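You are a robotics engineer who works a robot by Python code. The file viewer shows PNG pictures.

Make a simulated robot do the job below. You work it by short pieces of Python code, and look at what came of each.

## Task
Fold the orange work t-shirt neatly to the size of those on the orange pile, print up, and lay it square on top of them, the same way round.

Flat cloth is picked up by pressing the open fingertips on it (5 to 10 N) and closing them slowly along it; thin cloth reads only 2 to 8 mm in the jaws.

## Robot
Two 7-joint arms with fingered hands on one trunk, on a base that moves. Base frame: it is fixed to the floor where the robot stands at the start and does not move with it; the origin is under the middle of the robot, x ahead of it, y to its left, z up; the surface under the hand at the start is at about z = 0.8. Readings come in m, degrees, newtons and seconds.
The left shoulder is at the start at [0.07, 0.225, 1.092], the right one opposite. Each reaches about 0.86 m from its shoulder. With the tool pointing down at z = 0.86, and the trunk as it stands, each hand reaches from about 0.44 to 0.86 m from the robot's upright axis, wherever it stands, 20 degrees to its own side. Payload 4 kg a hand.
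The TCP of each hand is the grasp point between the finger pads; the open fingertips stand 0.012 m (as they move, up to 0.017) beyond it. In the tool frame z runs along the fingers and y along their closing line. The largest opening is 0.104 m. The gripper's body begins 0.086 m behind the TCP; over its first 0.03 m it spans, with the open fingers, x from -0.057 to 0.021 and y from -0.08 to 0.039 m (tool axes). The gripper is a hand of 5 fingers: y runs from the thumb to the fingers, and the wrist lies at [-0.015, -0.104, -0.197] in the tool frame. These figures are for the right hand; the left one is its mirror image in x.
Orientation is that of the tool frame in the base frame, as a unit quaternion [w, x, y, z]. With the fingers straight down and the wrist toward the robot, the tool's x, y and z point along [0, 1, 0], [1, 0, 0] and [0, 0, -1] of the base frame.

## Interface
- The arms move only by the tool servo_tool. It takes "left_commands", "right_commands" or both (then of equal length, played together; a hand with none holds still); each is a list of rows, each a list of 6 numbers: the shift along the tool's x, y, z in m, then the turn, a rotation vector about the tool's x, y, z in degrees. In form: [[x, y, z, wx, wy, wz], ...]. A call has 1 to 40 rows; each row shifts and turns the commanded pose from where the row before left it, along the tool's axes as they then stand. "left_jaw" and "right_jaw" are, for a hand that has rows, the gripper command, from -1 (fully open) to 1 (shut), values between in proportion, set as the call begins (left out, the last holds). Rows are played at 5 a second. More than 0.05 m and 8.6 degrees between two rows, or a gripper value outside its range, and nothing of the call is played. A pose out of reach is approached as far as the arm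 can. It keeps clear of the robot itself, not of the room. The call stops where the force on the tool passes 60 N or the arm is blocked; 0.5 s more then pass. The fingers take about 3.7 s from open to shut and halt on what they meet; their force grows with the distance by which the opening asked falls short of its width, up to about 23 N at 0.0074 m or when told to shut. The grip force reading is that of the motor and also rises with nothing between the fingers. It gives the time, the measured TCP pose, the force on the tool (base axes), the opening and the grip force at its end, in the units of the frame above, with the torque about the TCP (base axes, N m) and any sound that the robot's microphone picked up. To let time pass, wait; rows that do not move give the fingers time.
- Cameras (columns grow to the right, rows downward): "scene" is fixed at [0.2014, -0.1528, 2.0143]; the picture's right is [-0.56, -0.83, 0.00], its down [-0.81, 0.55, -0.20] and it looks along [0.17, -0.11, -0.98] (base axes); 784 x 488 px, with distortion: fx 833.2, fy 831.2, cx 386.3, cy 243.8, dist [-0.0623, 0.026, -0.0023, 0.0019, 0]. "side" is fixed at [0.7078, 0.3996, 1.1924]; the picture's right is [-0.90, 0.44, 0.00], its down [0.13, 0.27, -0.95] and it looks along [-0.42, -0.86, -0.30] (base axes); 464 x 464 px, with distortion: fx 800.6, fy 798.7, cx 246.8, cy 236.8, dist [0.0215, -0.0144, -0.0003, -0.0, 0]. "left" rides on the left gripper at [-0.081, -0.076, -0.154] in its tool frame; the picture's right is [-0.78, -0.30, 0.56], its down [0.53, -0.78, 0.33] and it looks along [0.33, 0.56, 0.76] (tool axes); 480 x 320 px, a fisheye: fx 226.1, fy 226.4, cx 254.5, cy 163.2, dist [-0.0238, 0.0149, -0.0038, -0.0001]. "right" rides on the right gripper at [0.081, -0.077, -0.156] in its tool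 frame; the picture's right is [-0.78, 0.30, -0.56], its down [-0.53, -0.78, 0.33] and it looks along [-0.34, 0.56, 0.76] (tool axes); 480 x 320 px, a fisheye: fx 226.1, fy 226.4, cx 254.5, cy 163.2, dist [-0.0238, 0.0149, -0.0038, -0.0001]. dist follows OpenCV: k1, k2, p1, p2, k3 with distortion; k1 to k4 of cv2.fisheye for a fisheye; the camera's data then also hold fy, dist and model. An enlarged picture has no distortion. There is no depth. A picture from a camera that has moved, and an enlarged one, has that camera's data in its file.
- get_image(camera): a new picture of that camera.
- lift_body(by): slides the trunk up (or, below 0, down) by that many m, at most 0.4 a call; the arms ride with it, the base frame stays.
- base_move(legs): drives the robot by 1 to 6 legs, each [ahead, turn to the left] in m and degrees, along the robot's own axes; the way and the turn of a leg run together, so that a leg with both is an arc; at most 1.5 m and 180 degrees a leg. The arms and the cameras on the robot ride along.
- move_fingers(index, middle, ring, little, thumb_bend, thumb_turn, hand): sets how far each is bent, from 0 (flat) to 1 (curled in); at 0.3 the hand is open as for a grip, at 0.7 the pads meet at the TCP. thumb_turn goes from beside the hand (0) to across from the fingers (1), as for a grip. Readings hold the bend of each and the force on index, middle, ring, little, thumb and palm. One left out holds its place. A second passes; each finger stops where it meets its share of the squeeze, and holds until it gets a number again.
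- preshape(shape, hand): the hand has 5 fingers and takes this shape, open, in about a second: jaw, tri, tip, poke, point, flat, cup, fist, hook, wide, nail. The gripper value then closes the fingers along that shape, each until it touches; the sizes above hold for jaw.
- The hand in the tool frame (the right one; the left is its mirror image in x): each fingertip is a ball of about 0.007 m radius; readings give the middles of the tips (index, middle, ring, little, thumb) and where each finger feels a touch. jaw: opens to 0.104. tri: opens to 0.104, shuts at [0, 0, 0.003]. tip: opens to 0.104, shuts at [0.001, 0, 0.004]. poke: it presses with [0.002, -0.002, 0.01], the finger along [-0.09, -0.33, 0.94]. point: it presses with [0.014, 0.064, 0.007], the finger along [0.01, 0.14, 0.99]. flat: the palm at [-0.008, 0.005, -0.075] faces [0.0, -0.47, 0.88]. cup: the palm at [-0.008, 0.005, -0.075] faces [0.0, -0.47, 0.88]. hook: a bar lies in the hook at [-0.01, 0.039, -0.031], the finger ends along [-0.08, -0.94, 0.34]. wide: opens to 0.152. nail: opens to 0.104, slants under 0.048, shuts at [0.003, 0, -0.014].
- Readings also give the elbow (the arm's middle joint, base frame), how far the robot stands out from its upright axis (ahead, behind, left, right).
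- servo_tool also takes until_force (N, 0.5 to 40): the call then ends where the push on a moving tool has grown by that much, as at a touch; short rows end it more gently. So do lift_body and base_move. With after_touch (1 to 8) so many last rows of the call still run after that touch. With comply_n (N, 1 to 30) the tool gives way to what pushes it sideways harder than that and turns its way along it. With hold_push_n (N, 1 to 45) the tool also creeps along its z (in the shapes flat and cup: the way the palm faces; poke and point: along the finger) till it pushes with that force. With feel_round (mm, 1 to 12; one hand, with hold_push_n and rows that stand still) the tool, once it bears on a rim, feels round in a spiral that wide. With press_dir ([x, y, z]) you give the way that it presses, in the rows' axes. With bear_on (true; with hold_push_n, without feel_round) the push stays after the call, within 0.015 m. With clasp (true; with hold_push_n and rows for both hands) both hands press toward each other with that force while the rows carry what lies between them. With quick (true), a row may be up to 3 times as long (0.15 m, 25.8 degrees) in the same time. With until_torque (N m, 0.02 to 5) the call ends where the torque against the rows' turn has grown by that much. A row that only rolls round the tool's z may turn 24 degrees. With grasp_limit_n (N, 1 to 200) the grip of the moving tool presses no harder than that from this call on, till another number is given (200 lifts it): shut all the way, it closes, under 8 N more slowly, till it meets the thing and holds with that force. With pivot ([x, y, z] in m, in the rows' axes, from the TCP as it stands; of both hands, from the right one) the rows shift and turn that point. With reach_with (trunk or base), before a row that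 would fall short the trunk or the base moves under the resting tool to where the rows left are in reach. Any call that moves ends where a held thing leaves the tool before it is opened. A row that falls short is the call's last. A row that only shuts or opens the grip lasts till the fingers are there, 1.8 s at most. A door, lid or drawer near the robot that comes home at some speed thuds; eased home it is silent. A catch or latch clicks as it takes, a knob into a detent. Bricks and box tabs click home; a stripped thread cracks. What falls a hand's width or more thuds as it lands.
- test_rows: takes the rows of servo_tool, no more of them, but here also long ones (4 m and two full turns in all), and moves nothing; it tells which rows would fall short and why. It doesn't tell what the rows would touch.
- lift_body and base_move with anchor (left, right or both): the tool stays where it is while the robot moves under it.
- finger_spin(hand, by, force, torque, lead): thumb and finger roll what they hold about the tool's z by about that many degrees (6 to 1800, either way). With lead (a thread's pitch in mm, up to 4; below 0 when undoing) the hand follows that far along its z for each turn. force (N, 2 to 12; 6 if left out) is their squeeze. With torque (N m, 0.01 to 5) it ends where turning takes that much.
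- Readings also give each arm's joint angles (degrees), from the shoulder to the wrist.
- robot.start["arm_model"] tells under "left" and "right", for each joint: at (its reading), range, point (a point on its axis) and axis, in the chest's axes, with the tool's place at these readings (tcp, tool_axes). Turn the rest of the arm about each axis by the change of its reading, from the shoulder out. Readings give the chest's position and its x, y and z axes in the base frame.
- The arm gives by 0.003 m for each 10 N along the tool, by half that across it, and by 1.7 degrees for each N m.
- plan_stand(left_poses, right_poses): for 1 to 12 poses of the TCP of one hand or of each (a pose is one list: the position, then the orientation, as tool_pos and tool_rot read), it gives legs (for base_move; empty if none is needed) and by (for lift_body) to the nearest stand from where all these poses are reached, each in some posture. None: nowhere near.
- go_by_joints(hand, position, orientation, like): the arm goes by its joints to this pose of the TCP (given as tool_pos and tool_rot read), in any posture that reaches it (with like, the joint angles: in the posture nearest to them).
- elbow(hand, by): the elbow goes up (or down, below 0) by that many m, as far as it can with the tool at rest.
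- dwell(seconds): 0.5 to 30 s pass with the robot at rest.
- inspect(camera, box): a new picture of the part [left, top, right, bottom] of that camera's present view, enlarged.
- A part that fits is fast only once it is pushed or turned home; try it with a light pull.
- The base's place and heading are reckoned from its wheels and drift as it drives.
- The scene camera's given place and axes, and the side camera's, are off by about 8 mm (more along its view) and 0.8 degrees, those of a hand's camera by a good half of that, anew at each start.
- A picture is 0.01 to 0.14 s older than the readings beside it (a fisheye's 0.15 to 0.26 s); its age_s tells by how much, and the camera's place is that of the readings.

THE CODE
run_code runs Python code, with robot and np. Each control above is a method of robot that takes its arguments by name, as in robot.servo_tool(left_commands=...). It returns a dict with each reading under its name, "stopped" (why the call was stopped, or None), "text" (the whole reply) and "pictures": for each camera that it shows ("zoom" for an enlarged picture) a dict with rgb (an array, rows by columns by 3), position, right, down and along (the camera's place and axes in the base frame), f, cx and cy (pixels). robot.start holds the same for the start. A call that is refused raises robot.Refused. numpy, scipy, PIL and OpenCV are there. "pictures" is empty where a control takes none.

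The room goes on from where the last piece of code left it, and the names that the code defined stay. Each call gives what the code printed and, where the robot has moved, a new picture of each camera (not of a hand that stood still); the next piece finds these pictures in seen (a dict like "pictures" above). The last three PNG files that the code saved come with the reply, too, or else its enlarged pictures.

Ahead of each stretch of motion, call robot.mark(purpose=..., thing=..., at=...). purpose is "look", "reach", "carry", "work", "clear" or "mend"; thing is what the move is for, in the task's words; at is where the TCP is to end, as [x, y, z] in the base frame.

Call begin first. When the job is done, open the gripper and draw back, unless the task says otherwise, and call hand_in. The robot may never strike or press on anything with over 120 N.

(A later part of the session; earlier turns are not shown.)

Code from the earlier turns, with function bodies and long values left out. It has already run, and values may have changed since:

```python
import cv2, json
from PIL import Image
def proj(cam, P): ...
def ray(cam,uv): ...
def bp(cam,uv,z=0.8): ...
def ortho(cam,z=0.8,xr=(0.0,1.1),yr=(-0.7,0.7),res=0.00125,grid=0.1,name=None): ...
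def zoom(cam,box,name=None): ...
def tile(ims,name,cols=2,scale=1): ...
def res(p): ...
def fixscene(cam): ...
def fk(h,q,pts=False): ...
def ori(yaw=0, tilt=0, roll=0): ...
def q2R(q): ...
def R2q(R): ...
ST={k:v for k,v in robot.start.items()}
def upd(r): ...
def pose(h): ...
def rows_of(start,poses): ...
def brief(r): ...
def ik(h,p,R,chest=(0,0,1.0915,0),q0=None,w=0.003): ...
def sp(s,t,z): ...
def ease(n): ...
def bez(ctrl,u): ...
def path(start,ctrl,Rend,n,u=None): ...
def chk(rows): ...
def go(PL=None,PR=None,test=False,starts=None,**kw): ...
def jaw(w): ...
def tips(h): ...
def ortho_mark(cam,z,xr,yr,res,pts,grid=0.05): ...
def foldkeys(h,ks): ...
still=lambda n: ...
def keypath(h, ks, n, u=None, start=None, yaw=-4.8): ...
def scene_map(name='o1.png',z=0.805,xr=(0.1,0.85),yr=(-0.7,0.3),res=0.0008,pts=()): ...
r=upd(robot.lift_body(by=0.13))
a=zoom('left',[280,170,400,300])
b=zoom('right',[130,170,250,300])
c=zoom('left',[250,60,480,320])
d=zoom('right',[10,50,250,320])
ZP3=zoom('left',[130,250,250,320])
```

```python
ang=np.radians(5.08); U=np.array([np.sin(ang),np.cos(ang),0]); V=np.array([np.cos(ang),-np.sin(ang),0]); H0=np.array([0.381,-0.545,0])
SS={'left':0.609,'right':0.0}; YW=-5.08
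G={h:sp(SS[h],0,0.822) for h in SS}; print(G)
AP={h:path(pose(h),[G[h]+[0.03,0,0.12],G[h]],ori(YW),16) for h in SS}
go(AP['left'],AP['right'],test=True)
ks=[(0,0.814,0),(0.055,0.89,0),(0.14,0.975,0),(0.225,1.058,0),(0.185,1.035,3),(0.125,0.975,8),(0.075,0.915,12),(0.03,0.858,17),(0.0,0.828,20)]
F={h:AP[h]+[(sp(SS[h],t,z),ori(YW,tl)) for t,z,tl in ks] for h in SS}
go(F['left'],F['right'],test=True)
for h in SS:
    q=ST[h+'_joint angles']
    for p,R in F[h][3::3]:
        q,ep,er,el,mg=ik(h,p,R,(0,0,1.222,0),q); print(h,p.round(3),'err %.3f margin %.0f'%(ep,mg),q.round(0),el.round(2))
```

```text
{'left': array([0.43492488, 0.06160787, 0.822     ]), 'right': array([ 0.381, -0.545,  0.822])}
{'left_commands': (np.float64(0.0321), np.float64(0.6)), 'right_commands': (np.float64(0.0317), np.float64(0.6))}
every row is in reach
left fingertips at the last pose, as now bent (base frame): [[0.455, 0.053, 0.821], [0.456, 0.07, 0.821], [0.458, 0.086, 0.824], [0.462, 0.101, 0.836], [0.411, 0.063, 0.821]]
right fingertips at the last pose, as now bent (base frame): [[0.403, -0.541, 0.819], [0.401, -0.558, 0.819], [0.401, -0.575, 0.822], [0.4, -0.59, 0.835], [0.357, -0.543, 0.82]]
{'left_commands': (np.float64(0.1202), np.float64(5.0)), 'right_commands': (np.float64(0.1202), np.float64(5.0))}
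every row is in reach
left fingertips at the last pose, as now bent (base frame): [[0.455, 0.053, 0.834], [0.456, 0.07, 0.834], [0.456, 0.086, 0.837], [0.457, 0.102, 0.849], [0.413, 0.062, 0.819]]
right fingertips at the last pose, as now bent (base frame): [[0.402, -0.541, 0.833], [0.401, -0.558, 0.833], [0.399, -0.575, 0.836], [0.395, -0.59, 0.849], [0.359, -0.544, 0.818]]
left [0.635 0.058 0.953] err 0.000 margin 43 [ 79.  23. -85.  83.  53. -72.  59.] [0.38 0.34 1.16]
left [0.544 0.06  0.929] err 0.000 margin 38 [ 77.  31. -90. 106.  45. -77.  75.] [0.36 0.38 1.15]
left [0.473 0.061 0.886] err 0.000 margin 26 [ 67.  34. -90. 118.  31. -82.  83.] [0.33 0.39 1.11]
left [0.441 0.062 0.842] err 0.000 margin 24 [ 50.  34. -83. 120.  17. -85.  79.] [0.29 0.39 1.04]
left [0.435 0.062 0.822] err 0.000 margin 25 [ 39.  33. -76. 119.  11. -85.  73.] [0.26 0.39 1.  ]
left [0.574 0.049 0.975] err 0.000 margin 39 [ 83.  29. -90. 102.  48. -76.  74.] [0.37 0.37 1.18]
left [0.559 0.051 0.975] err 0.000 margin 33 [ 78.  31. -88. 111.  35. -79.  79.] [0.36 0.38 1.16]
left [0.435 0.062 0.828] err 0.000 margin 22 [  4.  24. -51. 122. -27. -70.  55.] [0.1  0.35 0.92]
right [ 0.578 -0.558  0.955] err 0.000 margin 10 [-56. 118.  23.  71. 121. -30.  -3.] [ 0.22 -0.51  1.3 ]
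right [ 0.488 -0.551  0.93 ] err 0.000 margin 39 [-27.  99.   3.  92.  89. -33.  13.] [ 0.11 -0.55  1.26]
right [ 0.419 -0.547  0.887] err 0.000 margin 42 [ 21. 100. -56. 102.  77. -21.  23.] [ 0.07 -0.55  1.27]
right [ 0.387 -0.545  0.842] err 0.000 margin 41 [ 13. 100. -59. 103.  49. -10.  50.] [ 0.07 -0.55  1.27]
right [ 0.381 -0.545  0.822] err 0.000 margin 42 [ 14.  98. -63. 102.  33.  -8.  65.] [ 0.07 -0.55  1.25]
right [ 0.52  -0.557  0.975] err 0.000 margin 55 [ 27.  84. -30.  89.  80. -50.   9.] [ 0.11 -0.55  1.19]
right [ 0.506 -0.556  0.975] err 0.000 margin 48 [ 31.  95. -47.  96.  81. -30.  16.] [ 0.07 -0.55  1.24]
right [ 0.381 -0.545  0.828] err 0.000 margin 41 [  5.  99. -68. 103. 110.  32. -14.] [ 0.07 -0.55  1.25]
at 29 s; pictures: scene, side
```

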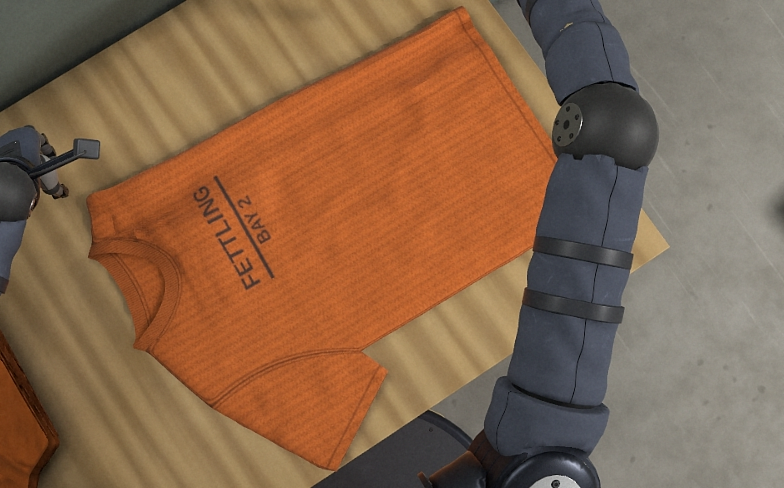

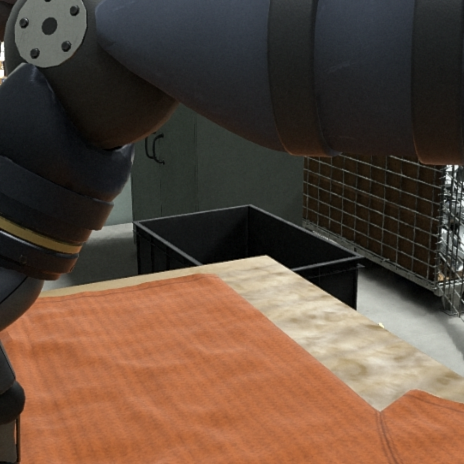

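```python
G={h:sp(SS[h],0,0.824) for h in SS}
AP={h:path(pose(h),[G[h]+[0.03,0,0.12],G[h]],ori(YW),16) for h in SS}
robot.mark(purpose='reach',thing='orange work t-shirt, near fold line at shoulder and hem',at=[float(x) for x in sp(SS['left'],0,0.814)])
r=go(AP['left'],AP['right'],left_jaw=jaw(0.055),right_jaw=jaw(0.055))
a=ortho_mark(robot.get_image(camera='left')['pictures']['left'],0.803,(0.3,0.6),(-0.15,0.15),0.0006,tips('left'))
b=ortho_mark(robot.get_image(camera='right')['pictures']['right'],0.803,(0.25,0.55),(-0.65,-0.35),0.0006,tips('right'))
tile([a,b],'o1.png')
```

```text
t 32.6 stopped None
left [0.4336, 0.0602, 0.8252] yaw,tilt,roll [-4.8 -0.4  0.1] F [-0.8, 0.6, 1.0] w 0.054 gf 0.2 [0.0, 0.0, 0.0, 0.0, 0.1, 0.1] q [62.8, 32.9, -101.0, 119.4, 19.7, -80.3, 93.5] elb [0.324, 0.388, 1.087]
right [0.3808, -0.5456, 0.8245] yaw,tilt,roll [-4.9  0.2  0.1] F [2.6, -0.8, 0.7] w 0.0533 gf 0.1 [0.1, 0.0, 0.1, 0.0, 0.0, 0.1] q [-30.7, 109.4, -31.9, 102.0, 126.8, 12.4, -16.2] elb [0.136, -0.54, 1.299]
base [-0.002, -0.001, -0.2] chest [0.0005, -0.0002, 1.2221]
at 33 s; pictures: scene, right, left, side, o1.png
```

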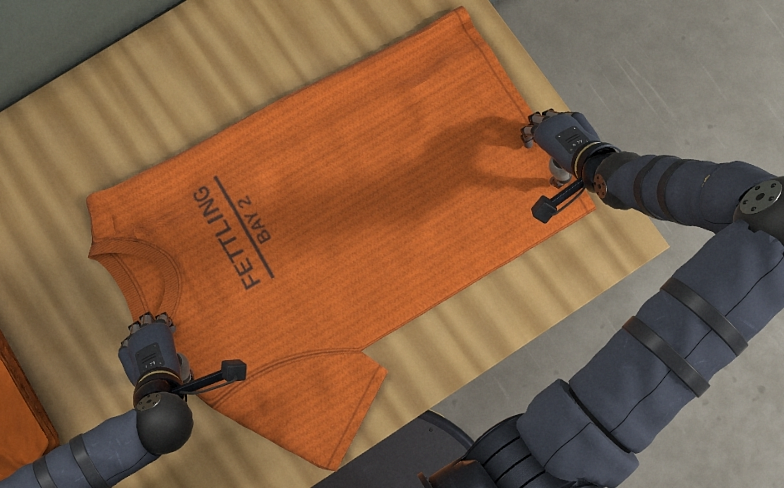

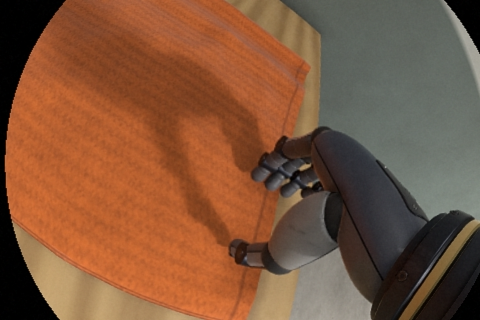

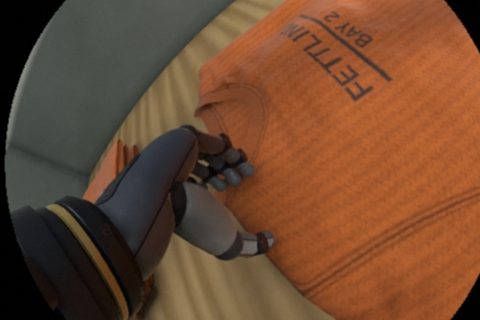

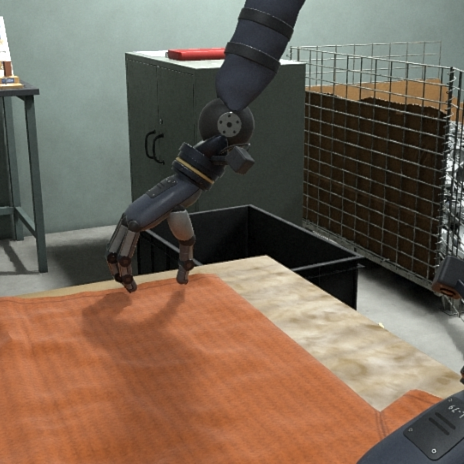

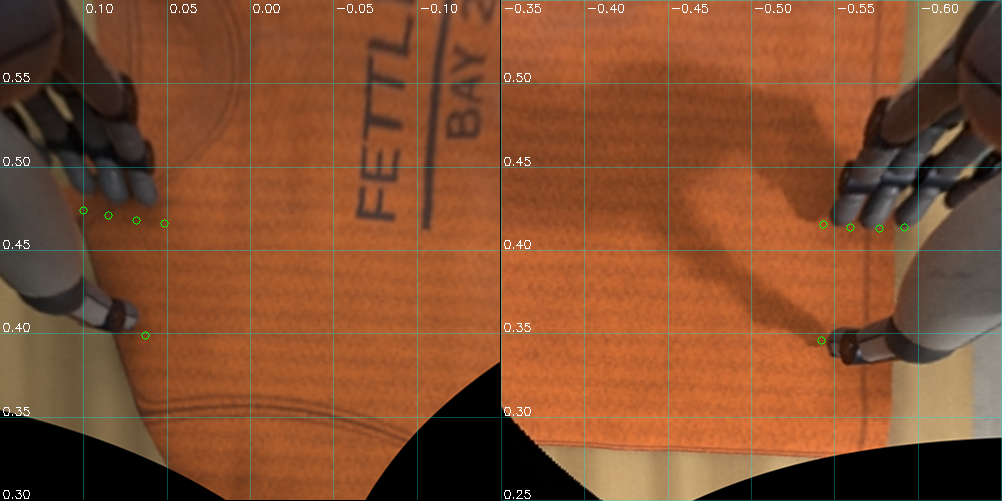

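```python
robot.mark(purpose='work',thing='pinch the orange work t-shirt at the near fold line',at=[float(x) for x in sp(SS['left'],0,0.814)])
r=upd(robot.servo_tool(left_commands=still(8),right_commands=still(8),hold_push_n=7)); brief(r)
if min(r['left_ft_force'][2],r['right_ft_force'][2])>4.5:
    r=upd(robot.servo_tool(left_commands=still(10),right_commands=still(10),left_jaw=1,right_jaw=1,hold_push_n=7)); brief(r)
a=zoom('left',[170,120,330,280]); b=zoom('right',[180,120,340,280]); tile([a['rgb'],b['rgb']],'z1.png')
C2=scene_map()
```

```text
t 34.7 stopped None
left [0.4332, 0.0609, 0.8138] yaw,tilt,roll [-4.8 -0.3 -0. ] F [-0.5, -0.5, 2.1] w 0.054 gf 0.1 [0.1, 0.0, 0.0, 0.0, 0.0, 0.0] q [61.5, 32.7, -101.5, 118.0, 18.2, -79.2, 93.7] elb [0.321, 0.387, 1.081]
right [0.3808, -0.5452, 0.8132] yaw,tilt,roll [-4.9  0.2  0. ] F [0.9, -1.2, 5.0] w 0.0544 gf 0.1 [0.0, 0.1, 0.0, 0.0, 0.0, 0.1] q [-34.9, 108.0, -28.2, 100.6, 127.9, 12.8, -18.0] elb [0.138, -0.542, 1.288]
base [-0.002, -0.001, -0.2] chest [-0.0003, 0.0003, 1.2221]
at 35 s; pictures: scene, right, left, side, z1.png, o1.png
```

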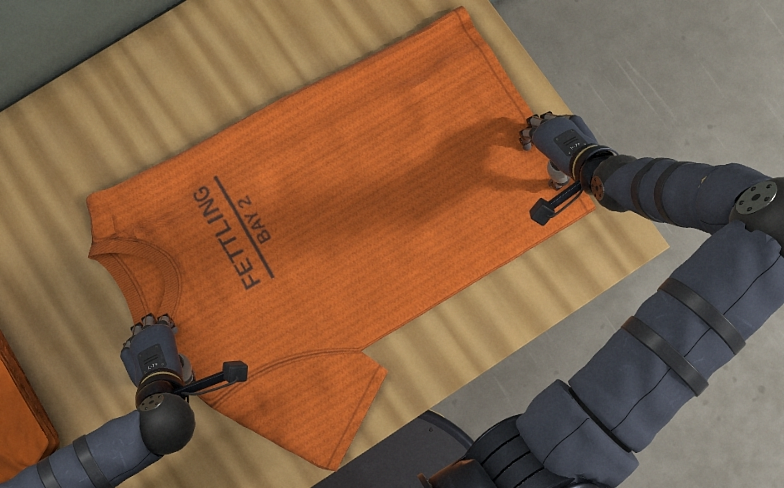

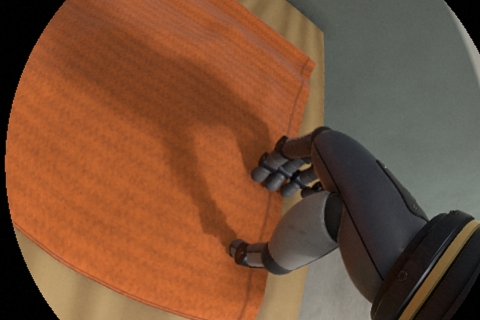

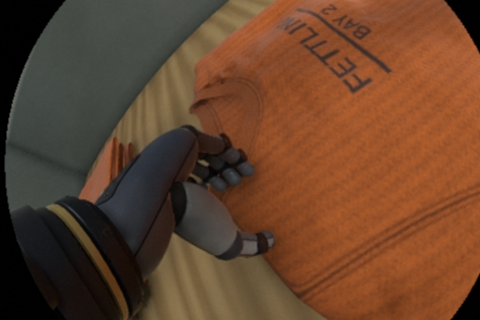

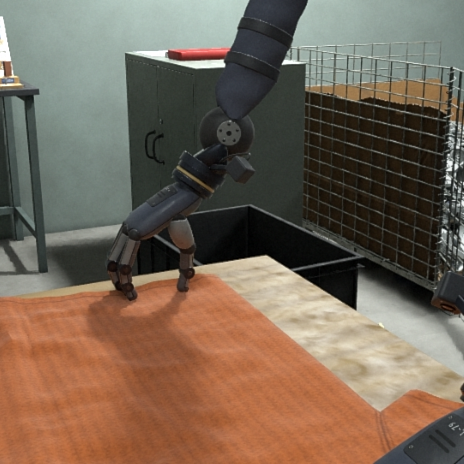

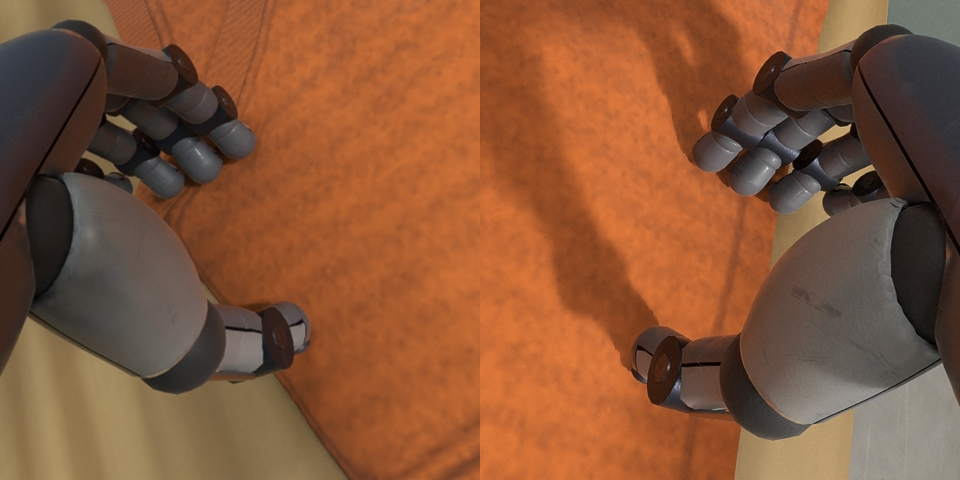

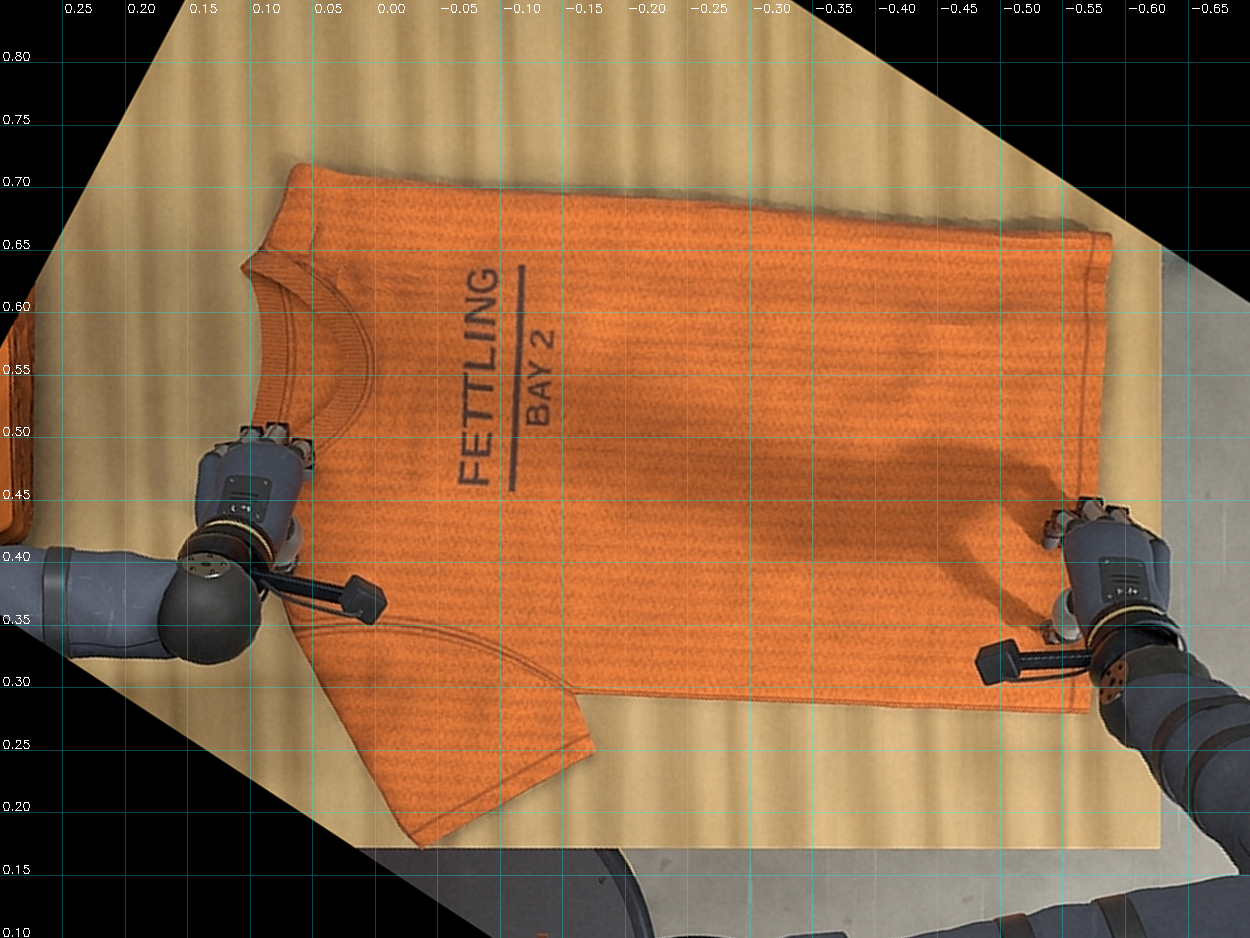

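```python
r=upd(robot.servo_tool(left_commands=still(3),right_commands=still(3),hold_push_n=7)); brief(r)
if min(r['left_ft_force'][2],r['right_ft_force'][2])>4.5:
    r=upd(robot.servo_tool(left_commands=still(10),right_commands=still(10),left_jaw=1,right_jaw=1,hold_push_n=7)); brief(r)
a=zoom('left',[170,120,330,280]); b=zoom('right',[180,120,340,280]); tile([a['rgb'],b['rgb']],'z1.png')
C2=scene_map()
```

```text
t 35.8 stopped None
left [0.4329, 0.0609, 0.8132] yaw,tilt,roll [-4.8  0.2 -0.1] F [-1.2, 0.7, 7.3] w 0.0544 gf 0.1 [0.0, 0.0, 0.1, 0.0, 0.0, 0.0] q [61.2, 32.8, -101.6, 118.0, 17.3, -79.1, 94.0] elb [0.32, 0.387, 1.08]
right [0.3808, -0.5452, 0.8131] yaw,tilt,roll [-4.9  0.3 -0.1] F [0.3, -0.9, 7.2] w 0.0547 gf 0.1 [0.0, 0.1, 0.0, 0.0, 0.0, 0.0] q [-35.2, 107.9, -27.8, 100.4, 127.9, 12.8, -18.2] elb [0.138, -0.542, 1.288]
base [-0.002, -0.001, -0.2] chest [-0.0012, 0.0006, 1.2222]
t 40.3 stopped None
left [0.4333, 0.0608, 0.814] yaw,tilt,roll [-4.8  0.1 -0.1] F [-0.5, 0.4, 6.4] w 0.0 gf 22.5 [0.0, 0.1, 0.0, 0.0, 0.0, 0.0] q [61.3, 32.8, -101.3, 118.0, 17.7, -79.1, 93.7] elb [0.321, 0.387, 1.08]
right [0.3807, -0.5451, 0.8134] yaw,tilt,roll [-4.9  0.4 -0.1] F [0.9, -0.2, 6.9] w 0.0 gf 23.1 [0.0, 0.0, 0.0, 0.0, 0.0, 0.1] q [-35.0, 107.9, -28.0, 100.5, 127.7, 12.9, -18.0] elb [0.137, -0.542, 1.288]
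base [-0.002, -0.001, -0.2] chest [-0.0012, 0.0007, 1.2221]
at 40 s; pictures: scene, right, left, side, z1.png, o1.png
```

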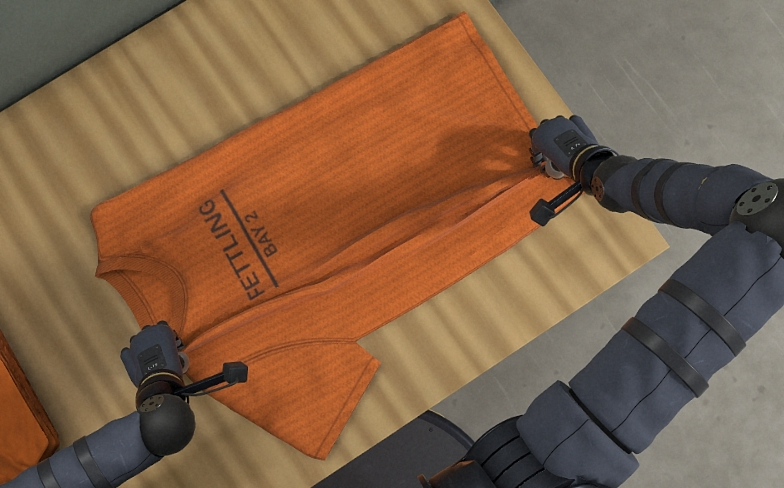

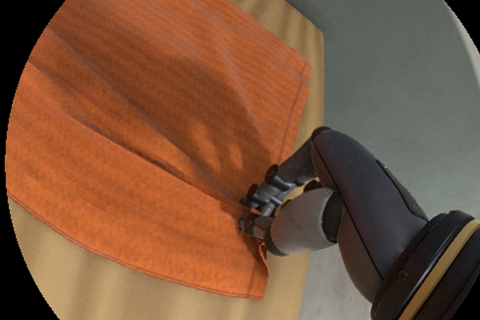

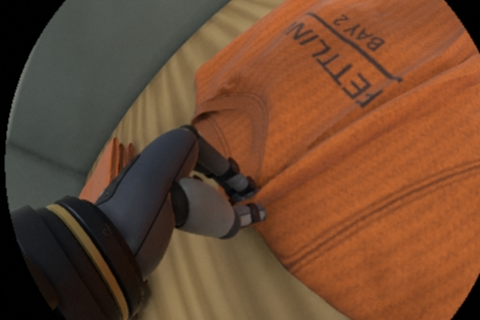

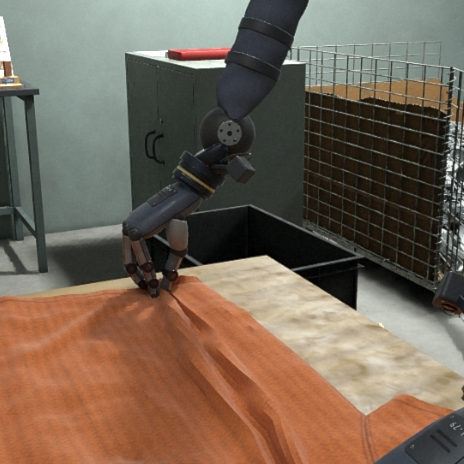

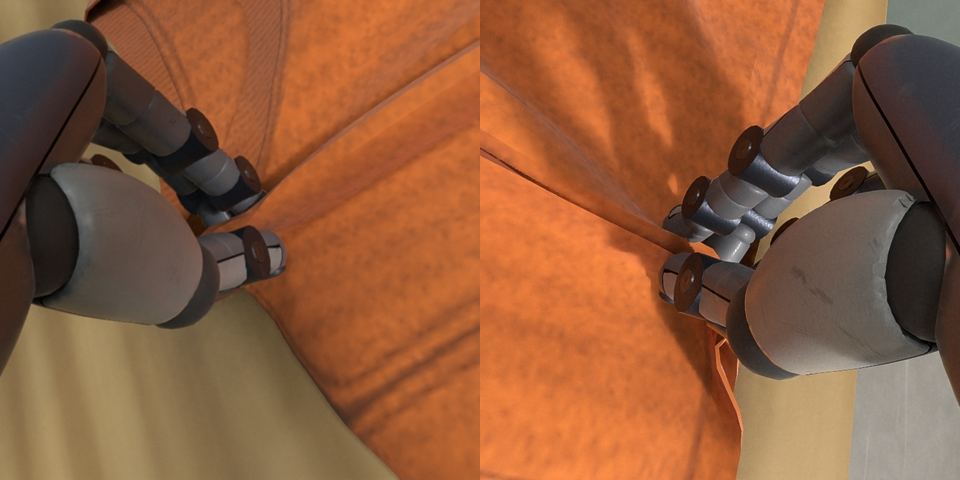

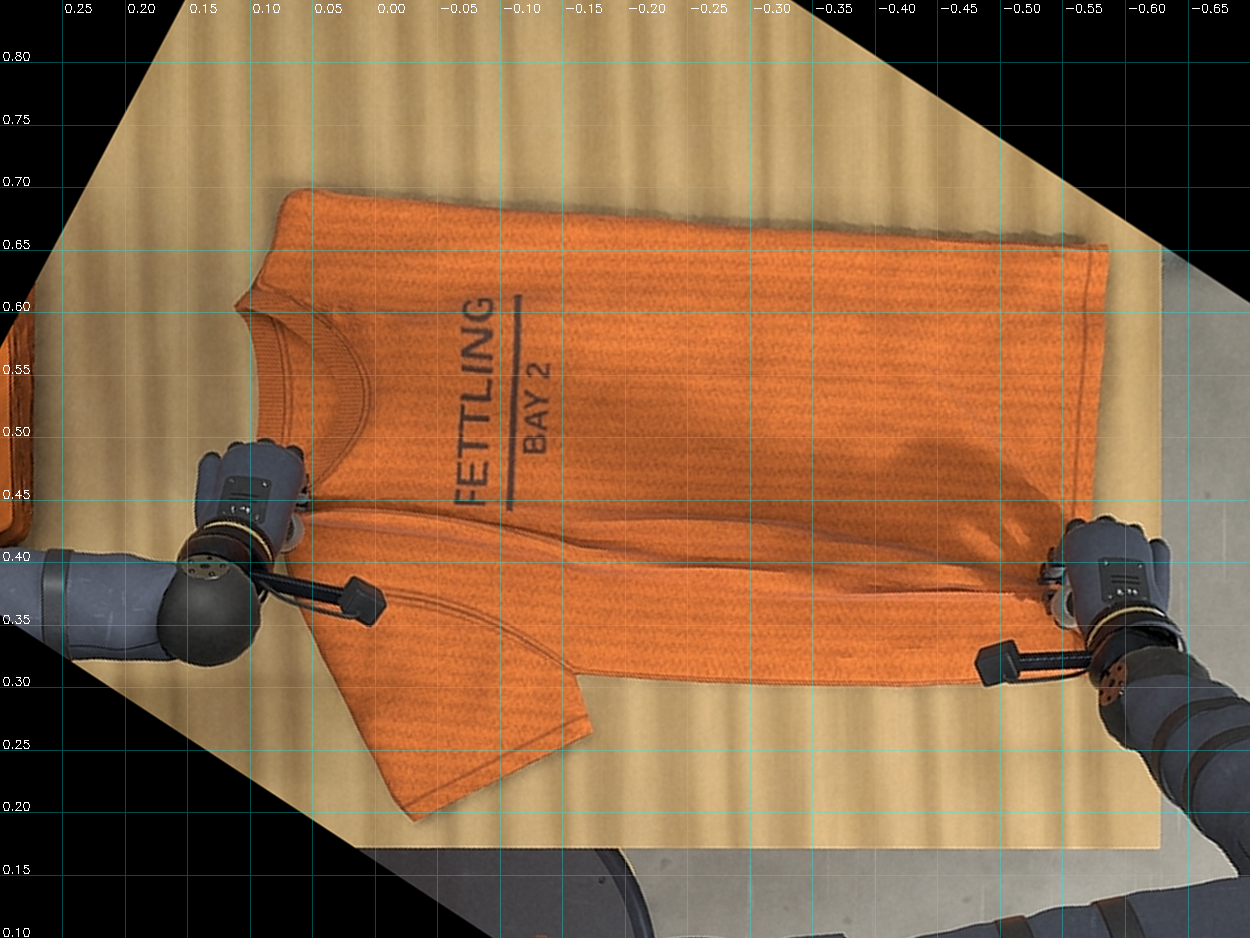

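```python
print(ST['left_fingertips'],ST['right_fingertips'])
H0=np.array([0.3807,-0.5451,0]); dL=pose('left')[0]-H0; dL[2]=0; Ln=np.linalg.norm(dL); U=dL/Ln; V=np.array([U[1],-U[0],0]); print(Ln,U)
SS={'left':Ln,'right':0.}; S1={'left':Ln+0.003,'right':-0.003}
PP={h:keypath(h,[(SS[h],0.004,0.83,0),(S1[h],0.06,0.90,0)],8,yaw=YW) for h in SS}
robot.mark(purpose='work',thing='fold the near side of the orange work t-shirt under',at=[float(x) for x in sp(S1['left'],0.215,1.056)])
r=go(PP['left'],PP['right'])
a=zoom('left',[170,120,330,280]); b=zoom('right',[180,120,340,280]); tile([a['rgb'],b['rgb']],'z1.png')
```

```text
[[-0.0039, 0.0052, 0.0053], [0.0096, 0.005, 0.0051], [0.0283, 0.0002, 0.001], [0.043, 0.0026, -0.0123], [0.0003, -0.0098, 0.0039]] [[0.0063, 0.0044, 0.0042], [-0.0095, 0.0017, 0.0036], [-0.0279, 0.0003, 0.0009], [-0.0416, 0.0017, -0.0134], [-0.0002, -0.0122, 0.0038]]
0.6081788963783601 [0.08648771 0.99625292 0.        ]
t 42.4 stopped None
left [0.4931, 0.058, 0.897] yaw,tilt,roll [-5.3  0.  -0.2] F [-1.8, -0.5, 0.6] w 0.0 gf 22.9 [0.1, 0.0, 0.0, 0.0, 0.0, 0.0] q [71.2, 33.0, -93.3, 116.1, 32.9, -79.3, 84.4] elb [0.342, 0.388, 1.128]
right [0.4407, -0.5537, 0.8958] yaw,tilt,roll [-4.9 -0.4  0.1] F [1.1, 0.7, -1.2] w 0.0 gf 22.6 [0.1, 0.0, 0.0, 0.1, 0.0, 0.0] q [-26.1, 116.0, -26.0, 98.9, 127.8, -0.2, -10.6] elb [0.146, -0.526, 1.337]
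base [-0.002, -0.001, -0.2] chest [0.0, -0.0004, 1.2221]
at 43 s; pictures: scene, right, left, side, z1.png
```

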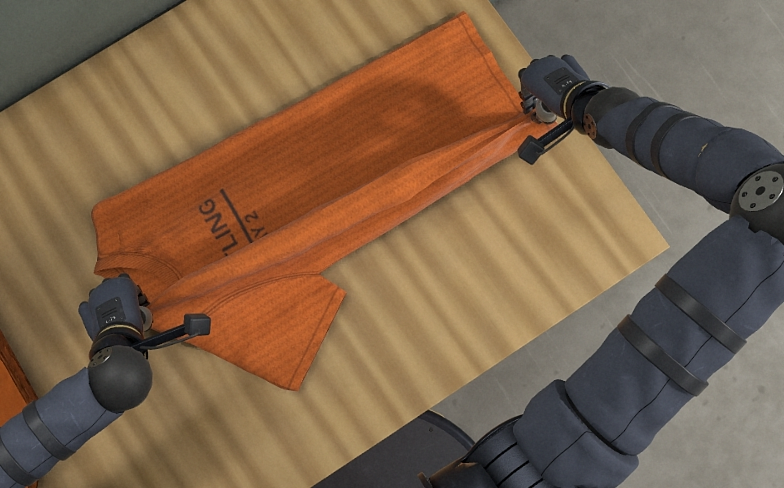

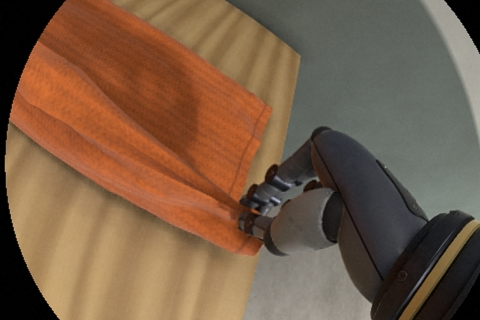

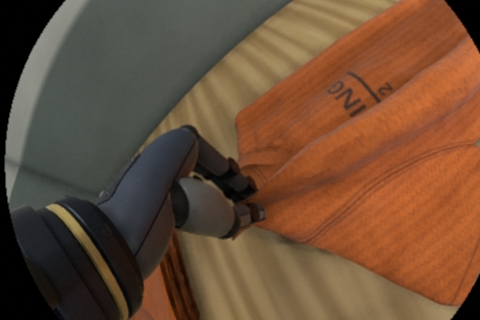

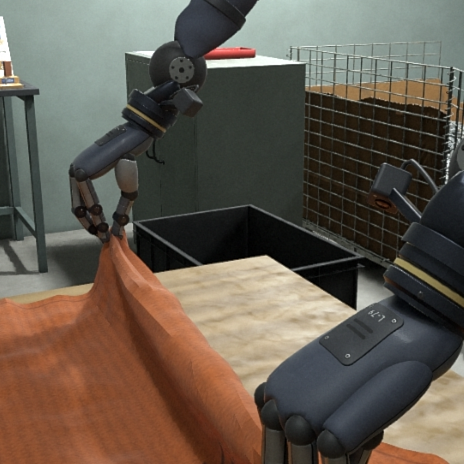

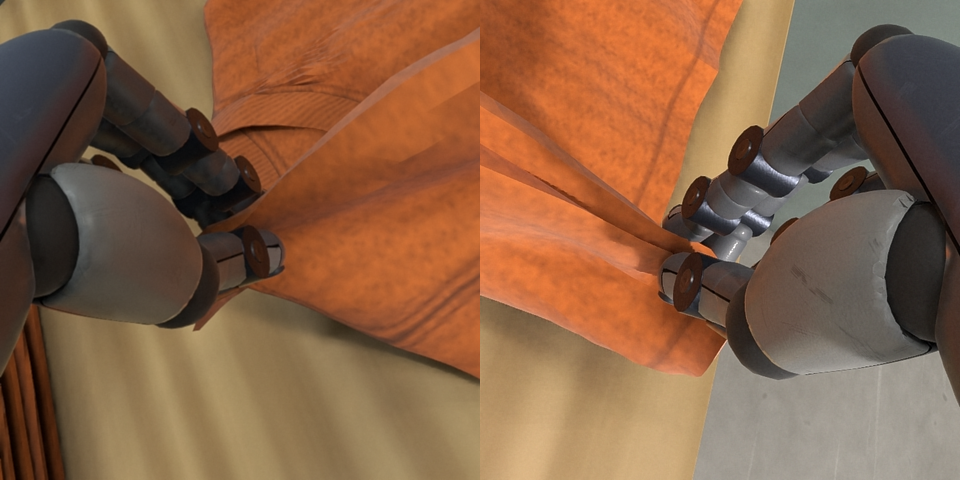

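```python
S1={'left':Ln+0.006,'right':-0.007}
PP={h:keypath(h,[(S1[h],0.14,0.982,0),(S1[h],0.212,1.056,0)],14,yaw=YW) for h in SS}
ks=[(0.185,1.035,3),(0.125,0.975,8),(0.075,0.915,12),(0.03,0.858,17),(0.0,0.828,20)]
F={h:PP[h]+keypath(h,[(S1[h],)+k for k in ks],24,start=PP[h][-1],yaw=YW) for h in SS}
t=robot.test_rows(**{h+'_commands':rows_of(pose(h),F[h]) for h in SS})['text']; print(t.split('\n')[0])
if 'every row' in t: r=go(PP['left'],PP['right'])
```

```text
every row is in reach
t 46.2 stopped None
left [0.6459, 0.0476, 1.0557] yaw,tilt,roll [-5.3  0.  -0.2] F [-1.6, -1.4, -0.2] w 0.0 gf 23.2 [0.1, 0.0, 0.0, 0.0, 0.0, 0.0] q [88.3, 23.0, -82.0, 85.3, 56.8, -76.8, 58.5] elb [0.381, 0.336, 1.215]
right [0.5914, -0.5705, 1.0554] yaw,tilt,roll [-5.4 -0.   0. ] F [1.5, 2.2, -0.8] w 0.0 gf 22.5 [0.1, 0.0, 0.0, 0.1, 0.0, 0.1] q [-38.7, 124.8, 6.4, 71.0, 139.0, -31.4, -13.4] elb [0.204, -0.495, 1.357]
base [-0.002, -0.001, -0.2] chest [0.0003, -0.0003, 1.2214]
at 46 s; pictures: scene, right, left, side
```

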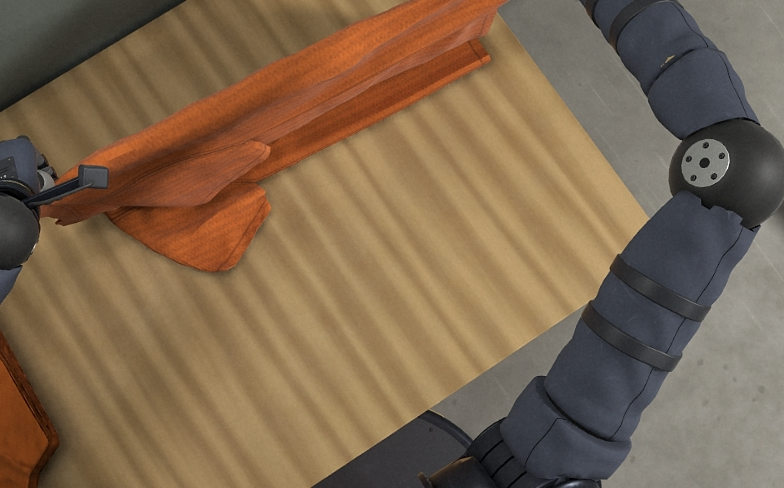

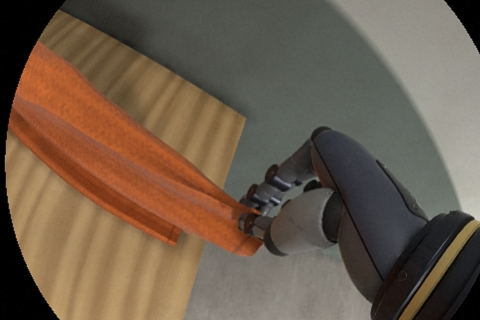

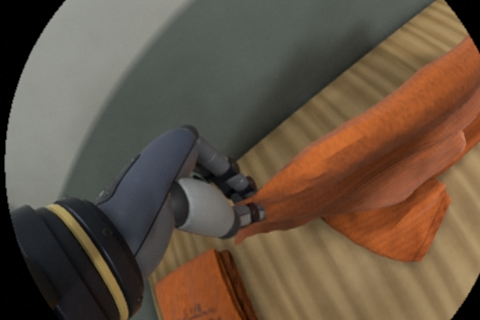

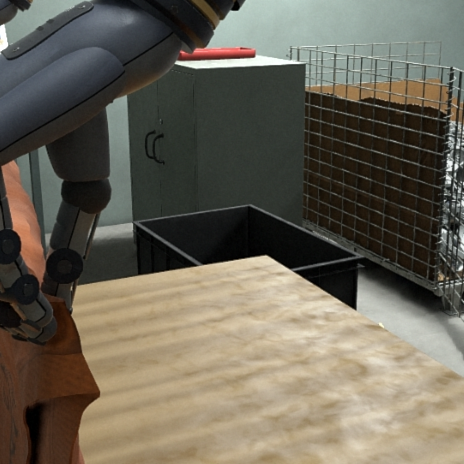

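```python
a=zoom('scene',[60,90,330,290]); Image.fromarray(a['rgb']).save('z1.png')
b=zoom('left',[290,100,480,290]); c=zoom('right',[10,60,270,280]); tile([b['rgb'],c['rgb']],'z2.png',scale=1.5)
C3=scene_map(xr=(0.35,0.95))
```

```text
at 47 s; pictures: z1.png, z2.png, o1.png
```

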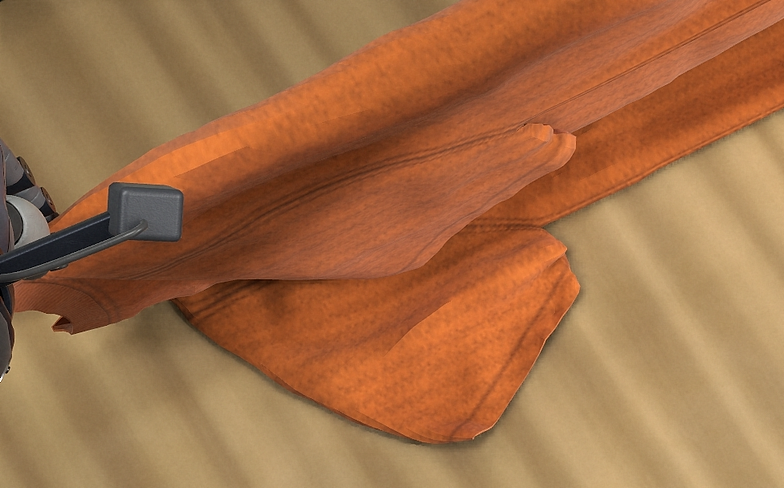

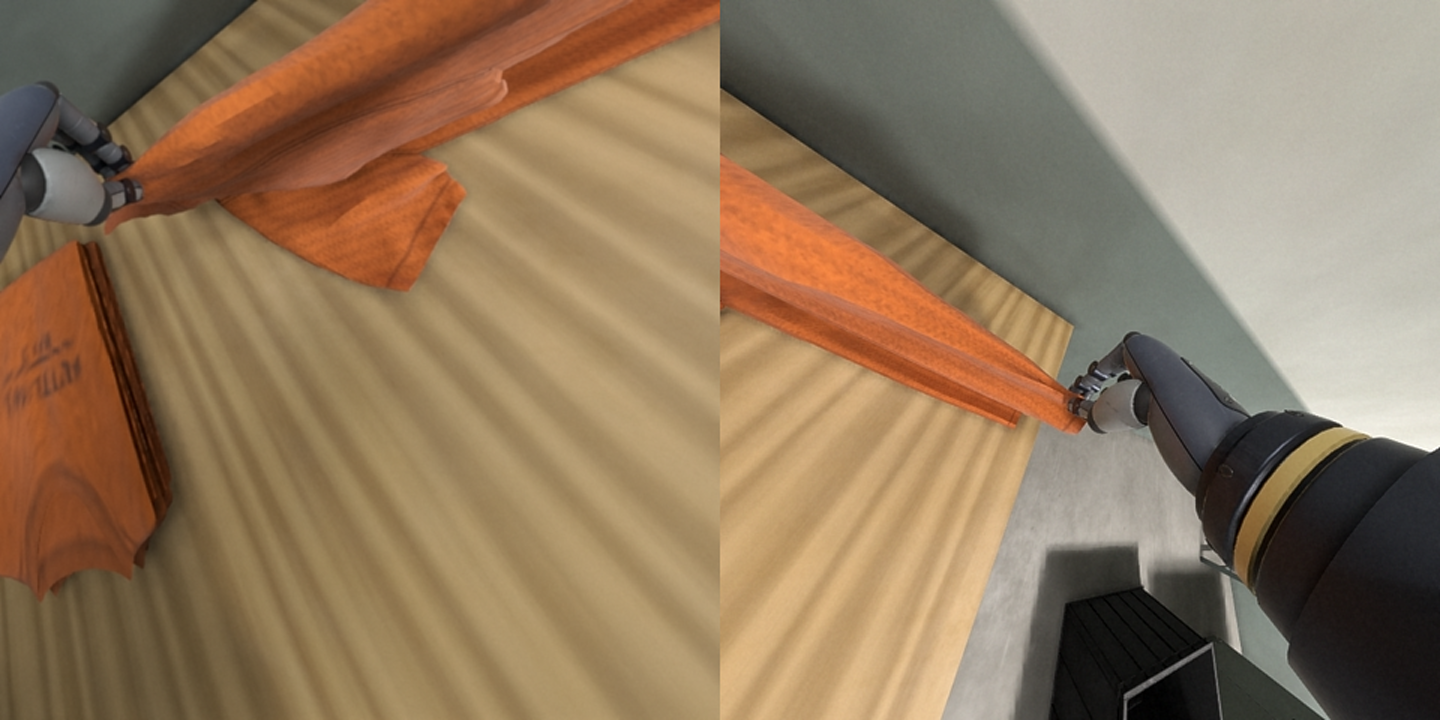

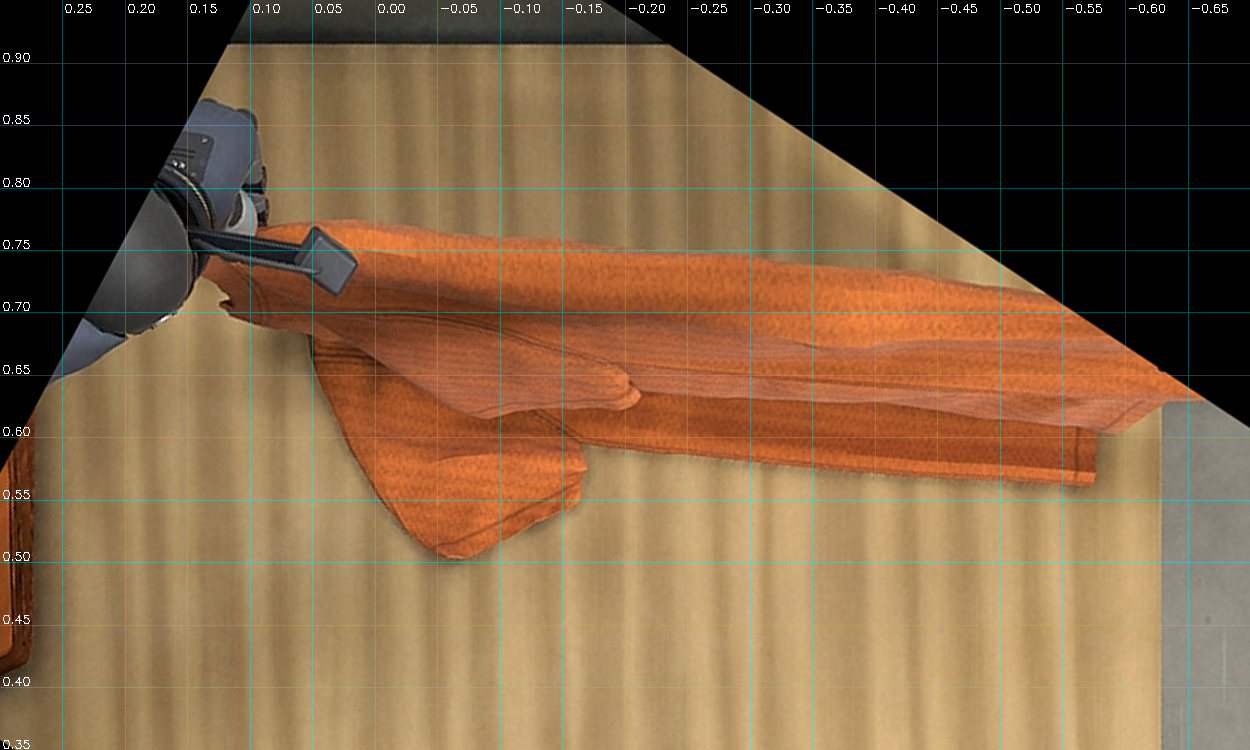

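```python
def tri(obs):
    A=np.zeros((3,3)); bb=np.zeros(3); L=[]
    for cam,uv in obs:
        d=ray(cam,[uv])[0]; M=np.eye(3)-np.outer(d,d); A+=M; bb+=M@cam['position']; L.append((M,cam['position']))
    p=np.linalg.solve(A,bb); return p.round(4),[round(float(np.linalg.norm(M@(p-o))),4) for M,o in L]
a2=zoom('scene',[140,150,260,230]); b2=zoom('left',[350,160,460,250])
Image.fromarray(a2['rgb']).save('z1.png'); Image.fromarray(cv2.resize(b2['rgb'],None,fx=2,fy=2,interpolation=cv2.INTER_CUBIC)).save('z2.png')
print('near sleeve lower corner',tri([(fixscene(a),(575,145)),(b,(506/1.5,88/1.5))]))
print('far sleeve tip',tri([(fixscene(a),(470,441)),(b,(408/1.5,291/1.5))]))
print('near sleeve tip',tri([(fixscene(a),(412,270)),(b,(347/1.5,180/1.5))]))
```

```text
near sleeve lower corner (array([ 0.6023, -0.206 ,  0.8871]), [0.0023, 0.0023])
far sleeve tip (array([ 0.5048, -0.0564,  0.8   ]), [0.0013, 0.0013])
near sleeve tip (array([ 0.6097, -0.0839,  0.8268]), [0.002, 0.002])
at 47 s; pictures: z1.png, z2.png
```

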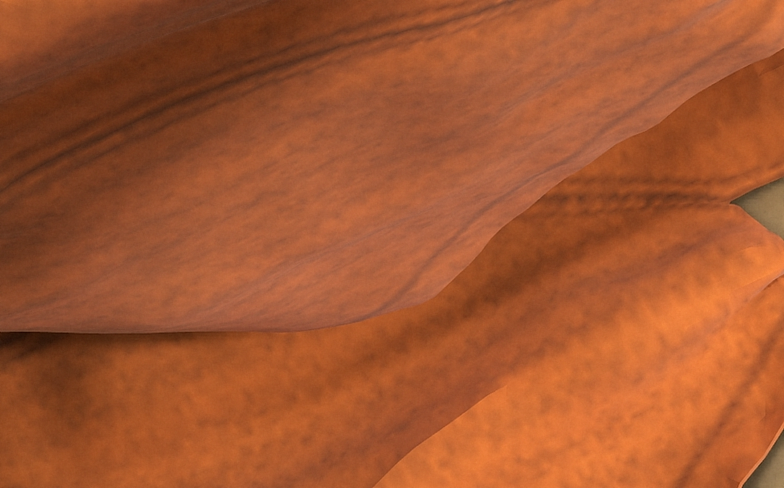

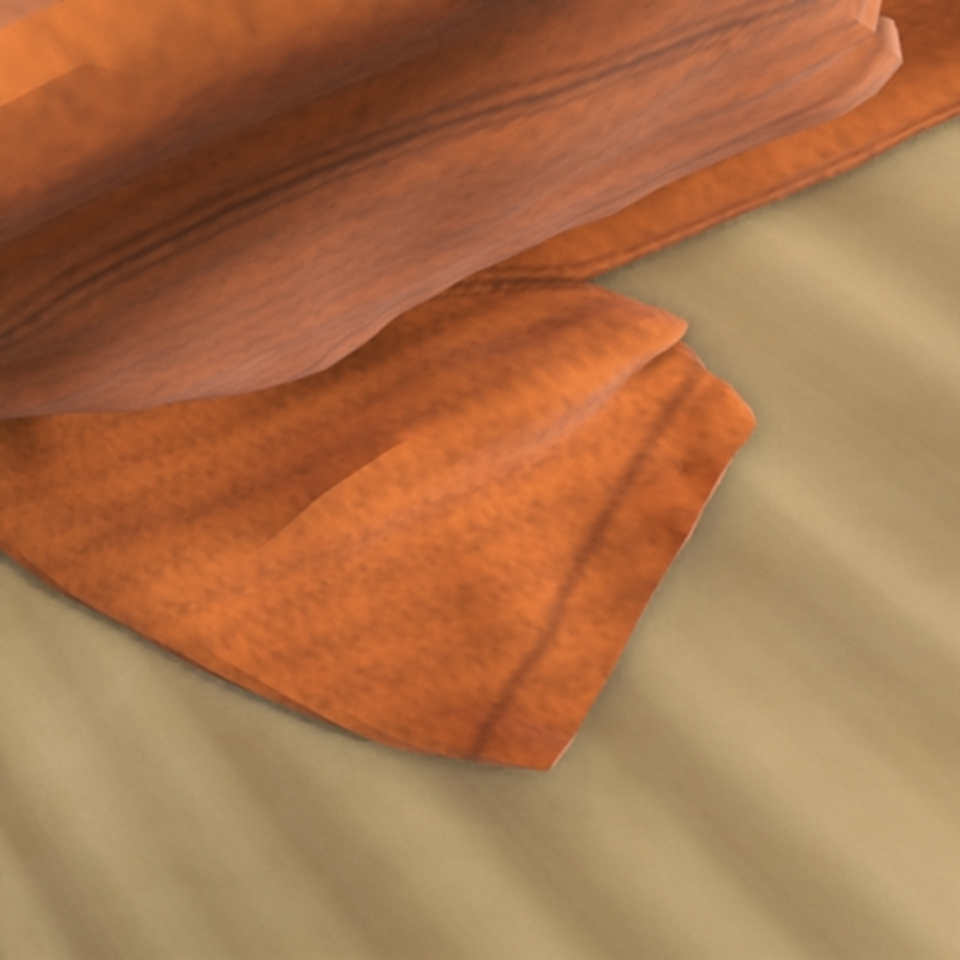

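```python
k1=[(0.243,1.052,0),(0.236,1.038,0),(0.18,1.012,4),(0.125,0.972,8),(0.085,0.928,11)]
k2=[(0.035,0.868,16),(0.0,0.83,20)]
PP={h:keypath(h,[(S1[h],)+k for k in k1],20,yaw=YW) for h in SS}
F={h:PP[h]+keypath(h,[(S1[h],)+k for k in k2],12,start=PP[h][-1],yaw=YW) for h in SS}
t=robot.test_rows(**{h+'_commands':rows_of(pose(h),F[h]) for h in SS})['text']; print(t.split('\n')[0])
if 'every row' in t:
    robot.mark(purpose='work',thing='fold the near side of the orange work t-shirt under',at=[float(x) for x in sp(S1['left'],0.0,0.83)])
    r=go(PP['left'],PP['right'])
    C3=scene_map(xr=(0.3,0.9))
```

```text
every row is in reach
t 51.8 stopped None
left [0.5182, 0.0608, 0.9285] yaw,tilt,roll [-4.9 10.8  0.1] F [-0.2, -1.3, 0.8] w 0.0 gf 22.6 [0.0, 0.1, 0.0, 0.0, 0.0, 0.0] q [72.5, 34.2, -93.7, 119.1, 22.7, -80.5, 87.5] elb [0.341, 0.394, 1.134]
right [0.4642, -0.5599, 0.9287] yaw,tilt,roll [-4.9 10.8  0.1] F [2.1, 0.6, 0.2] w 0.0 gf 22.7 [0.0, 0.0, 0.1, 0.0, 0.0, 0.1] q [-15.5, 113.7, -32.7, 100.9, 119.3, 7.5, -5.9] elb [0.119, -0.532, 1.335]
base [-0.002, -0.001, -0.2] chest [0.0002, -0.0002, 1.2209]
at 52 s; pictures: scene, right, left, side, o1.png
```

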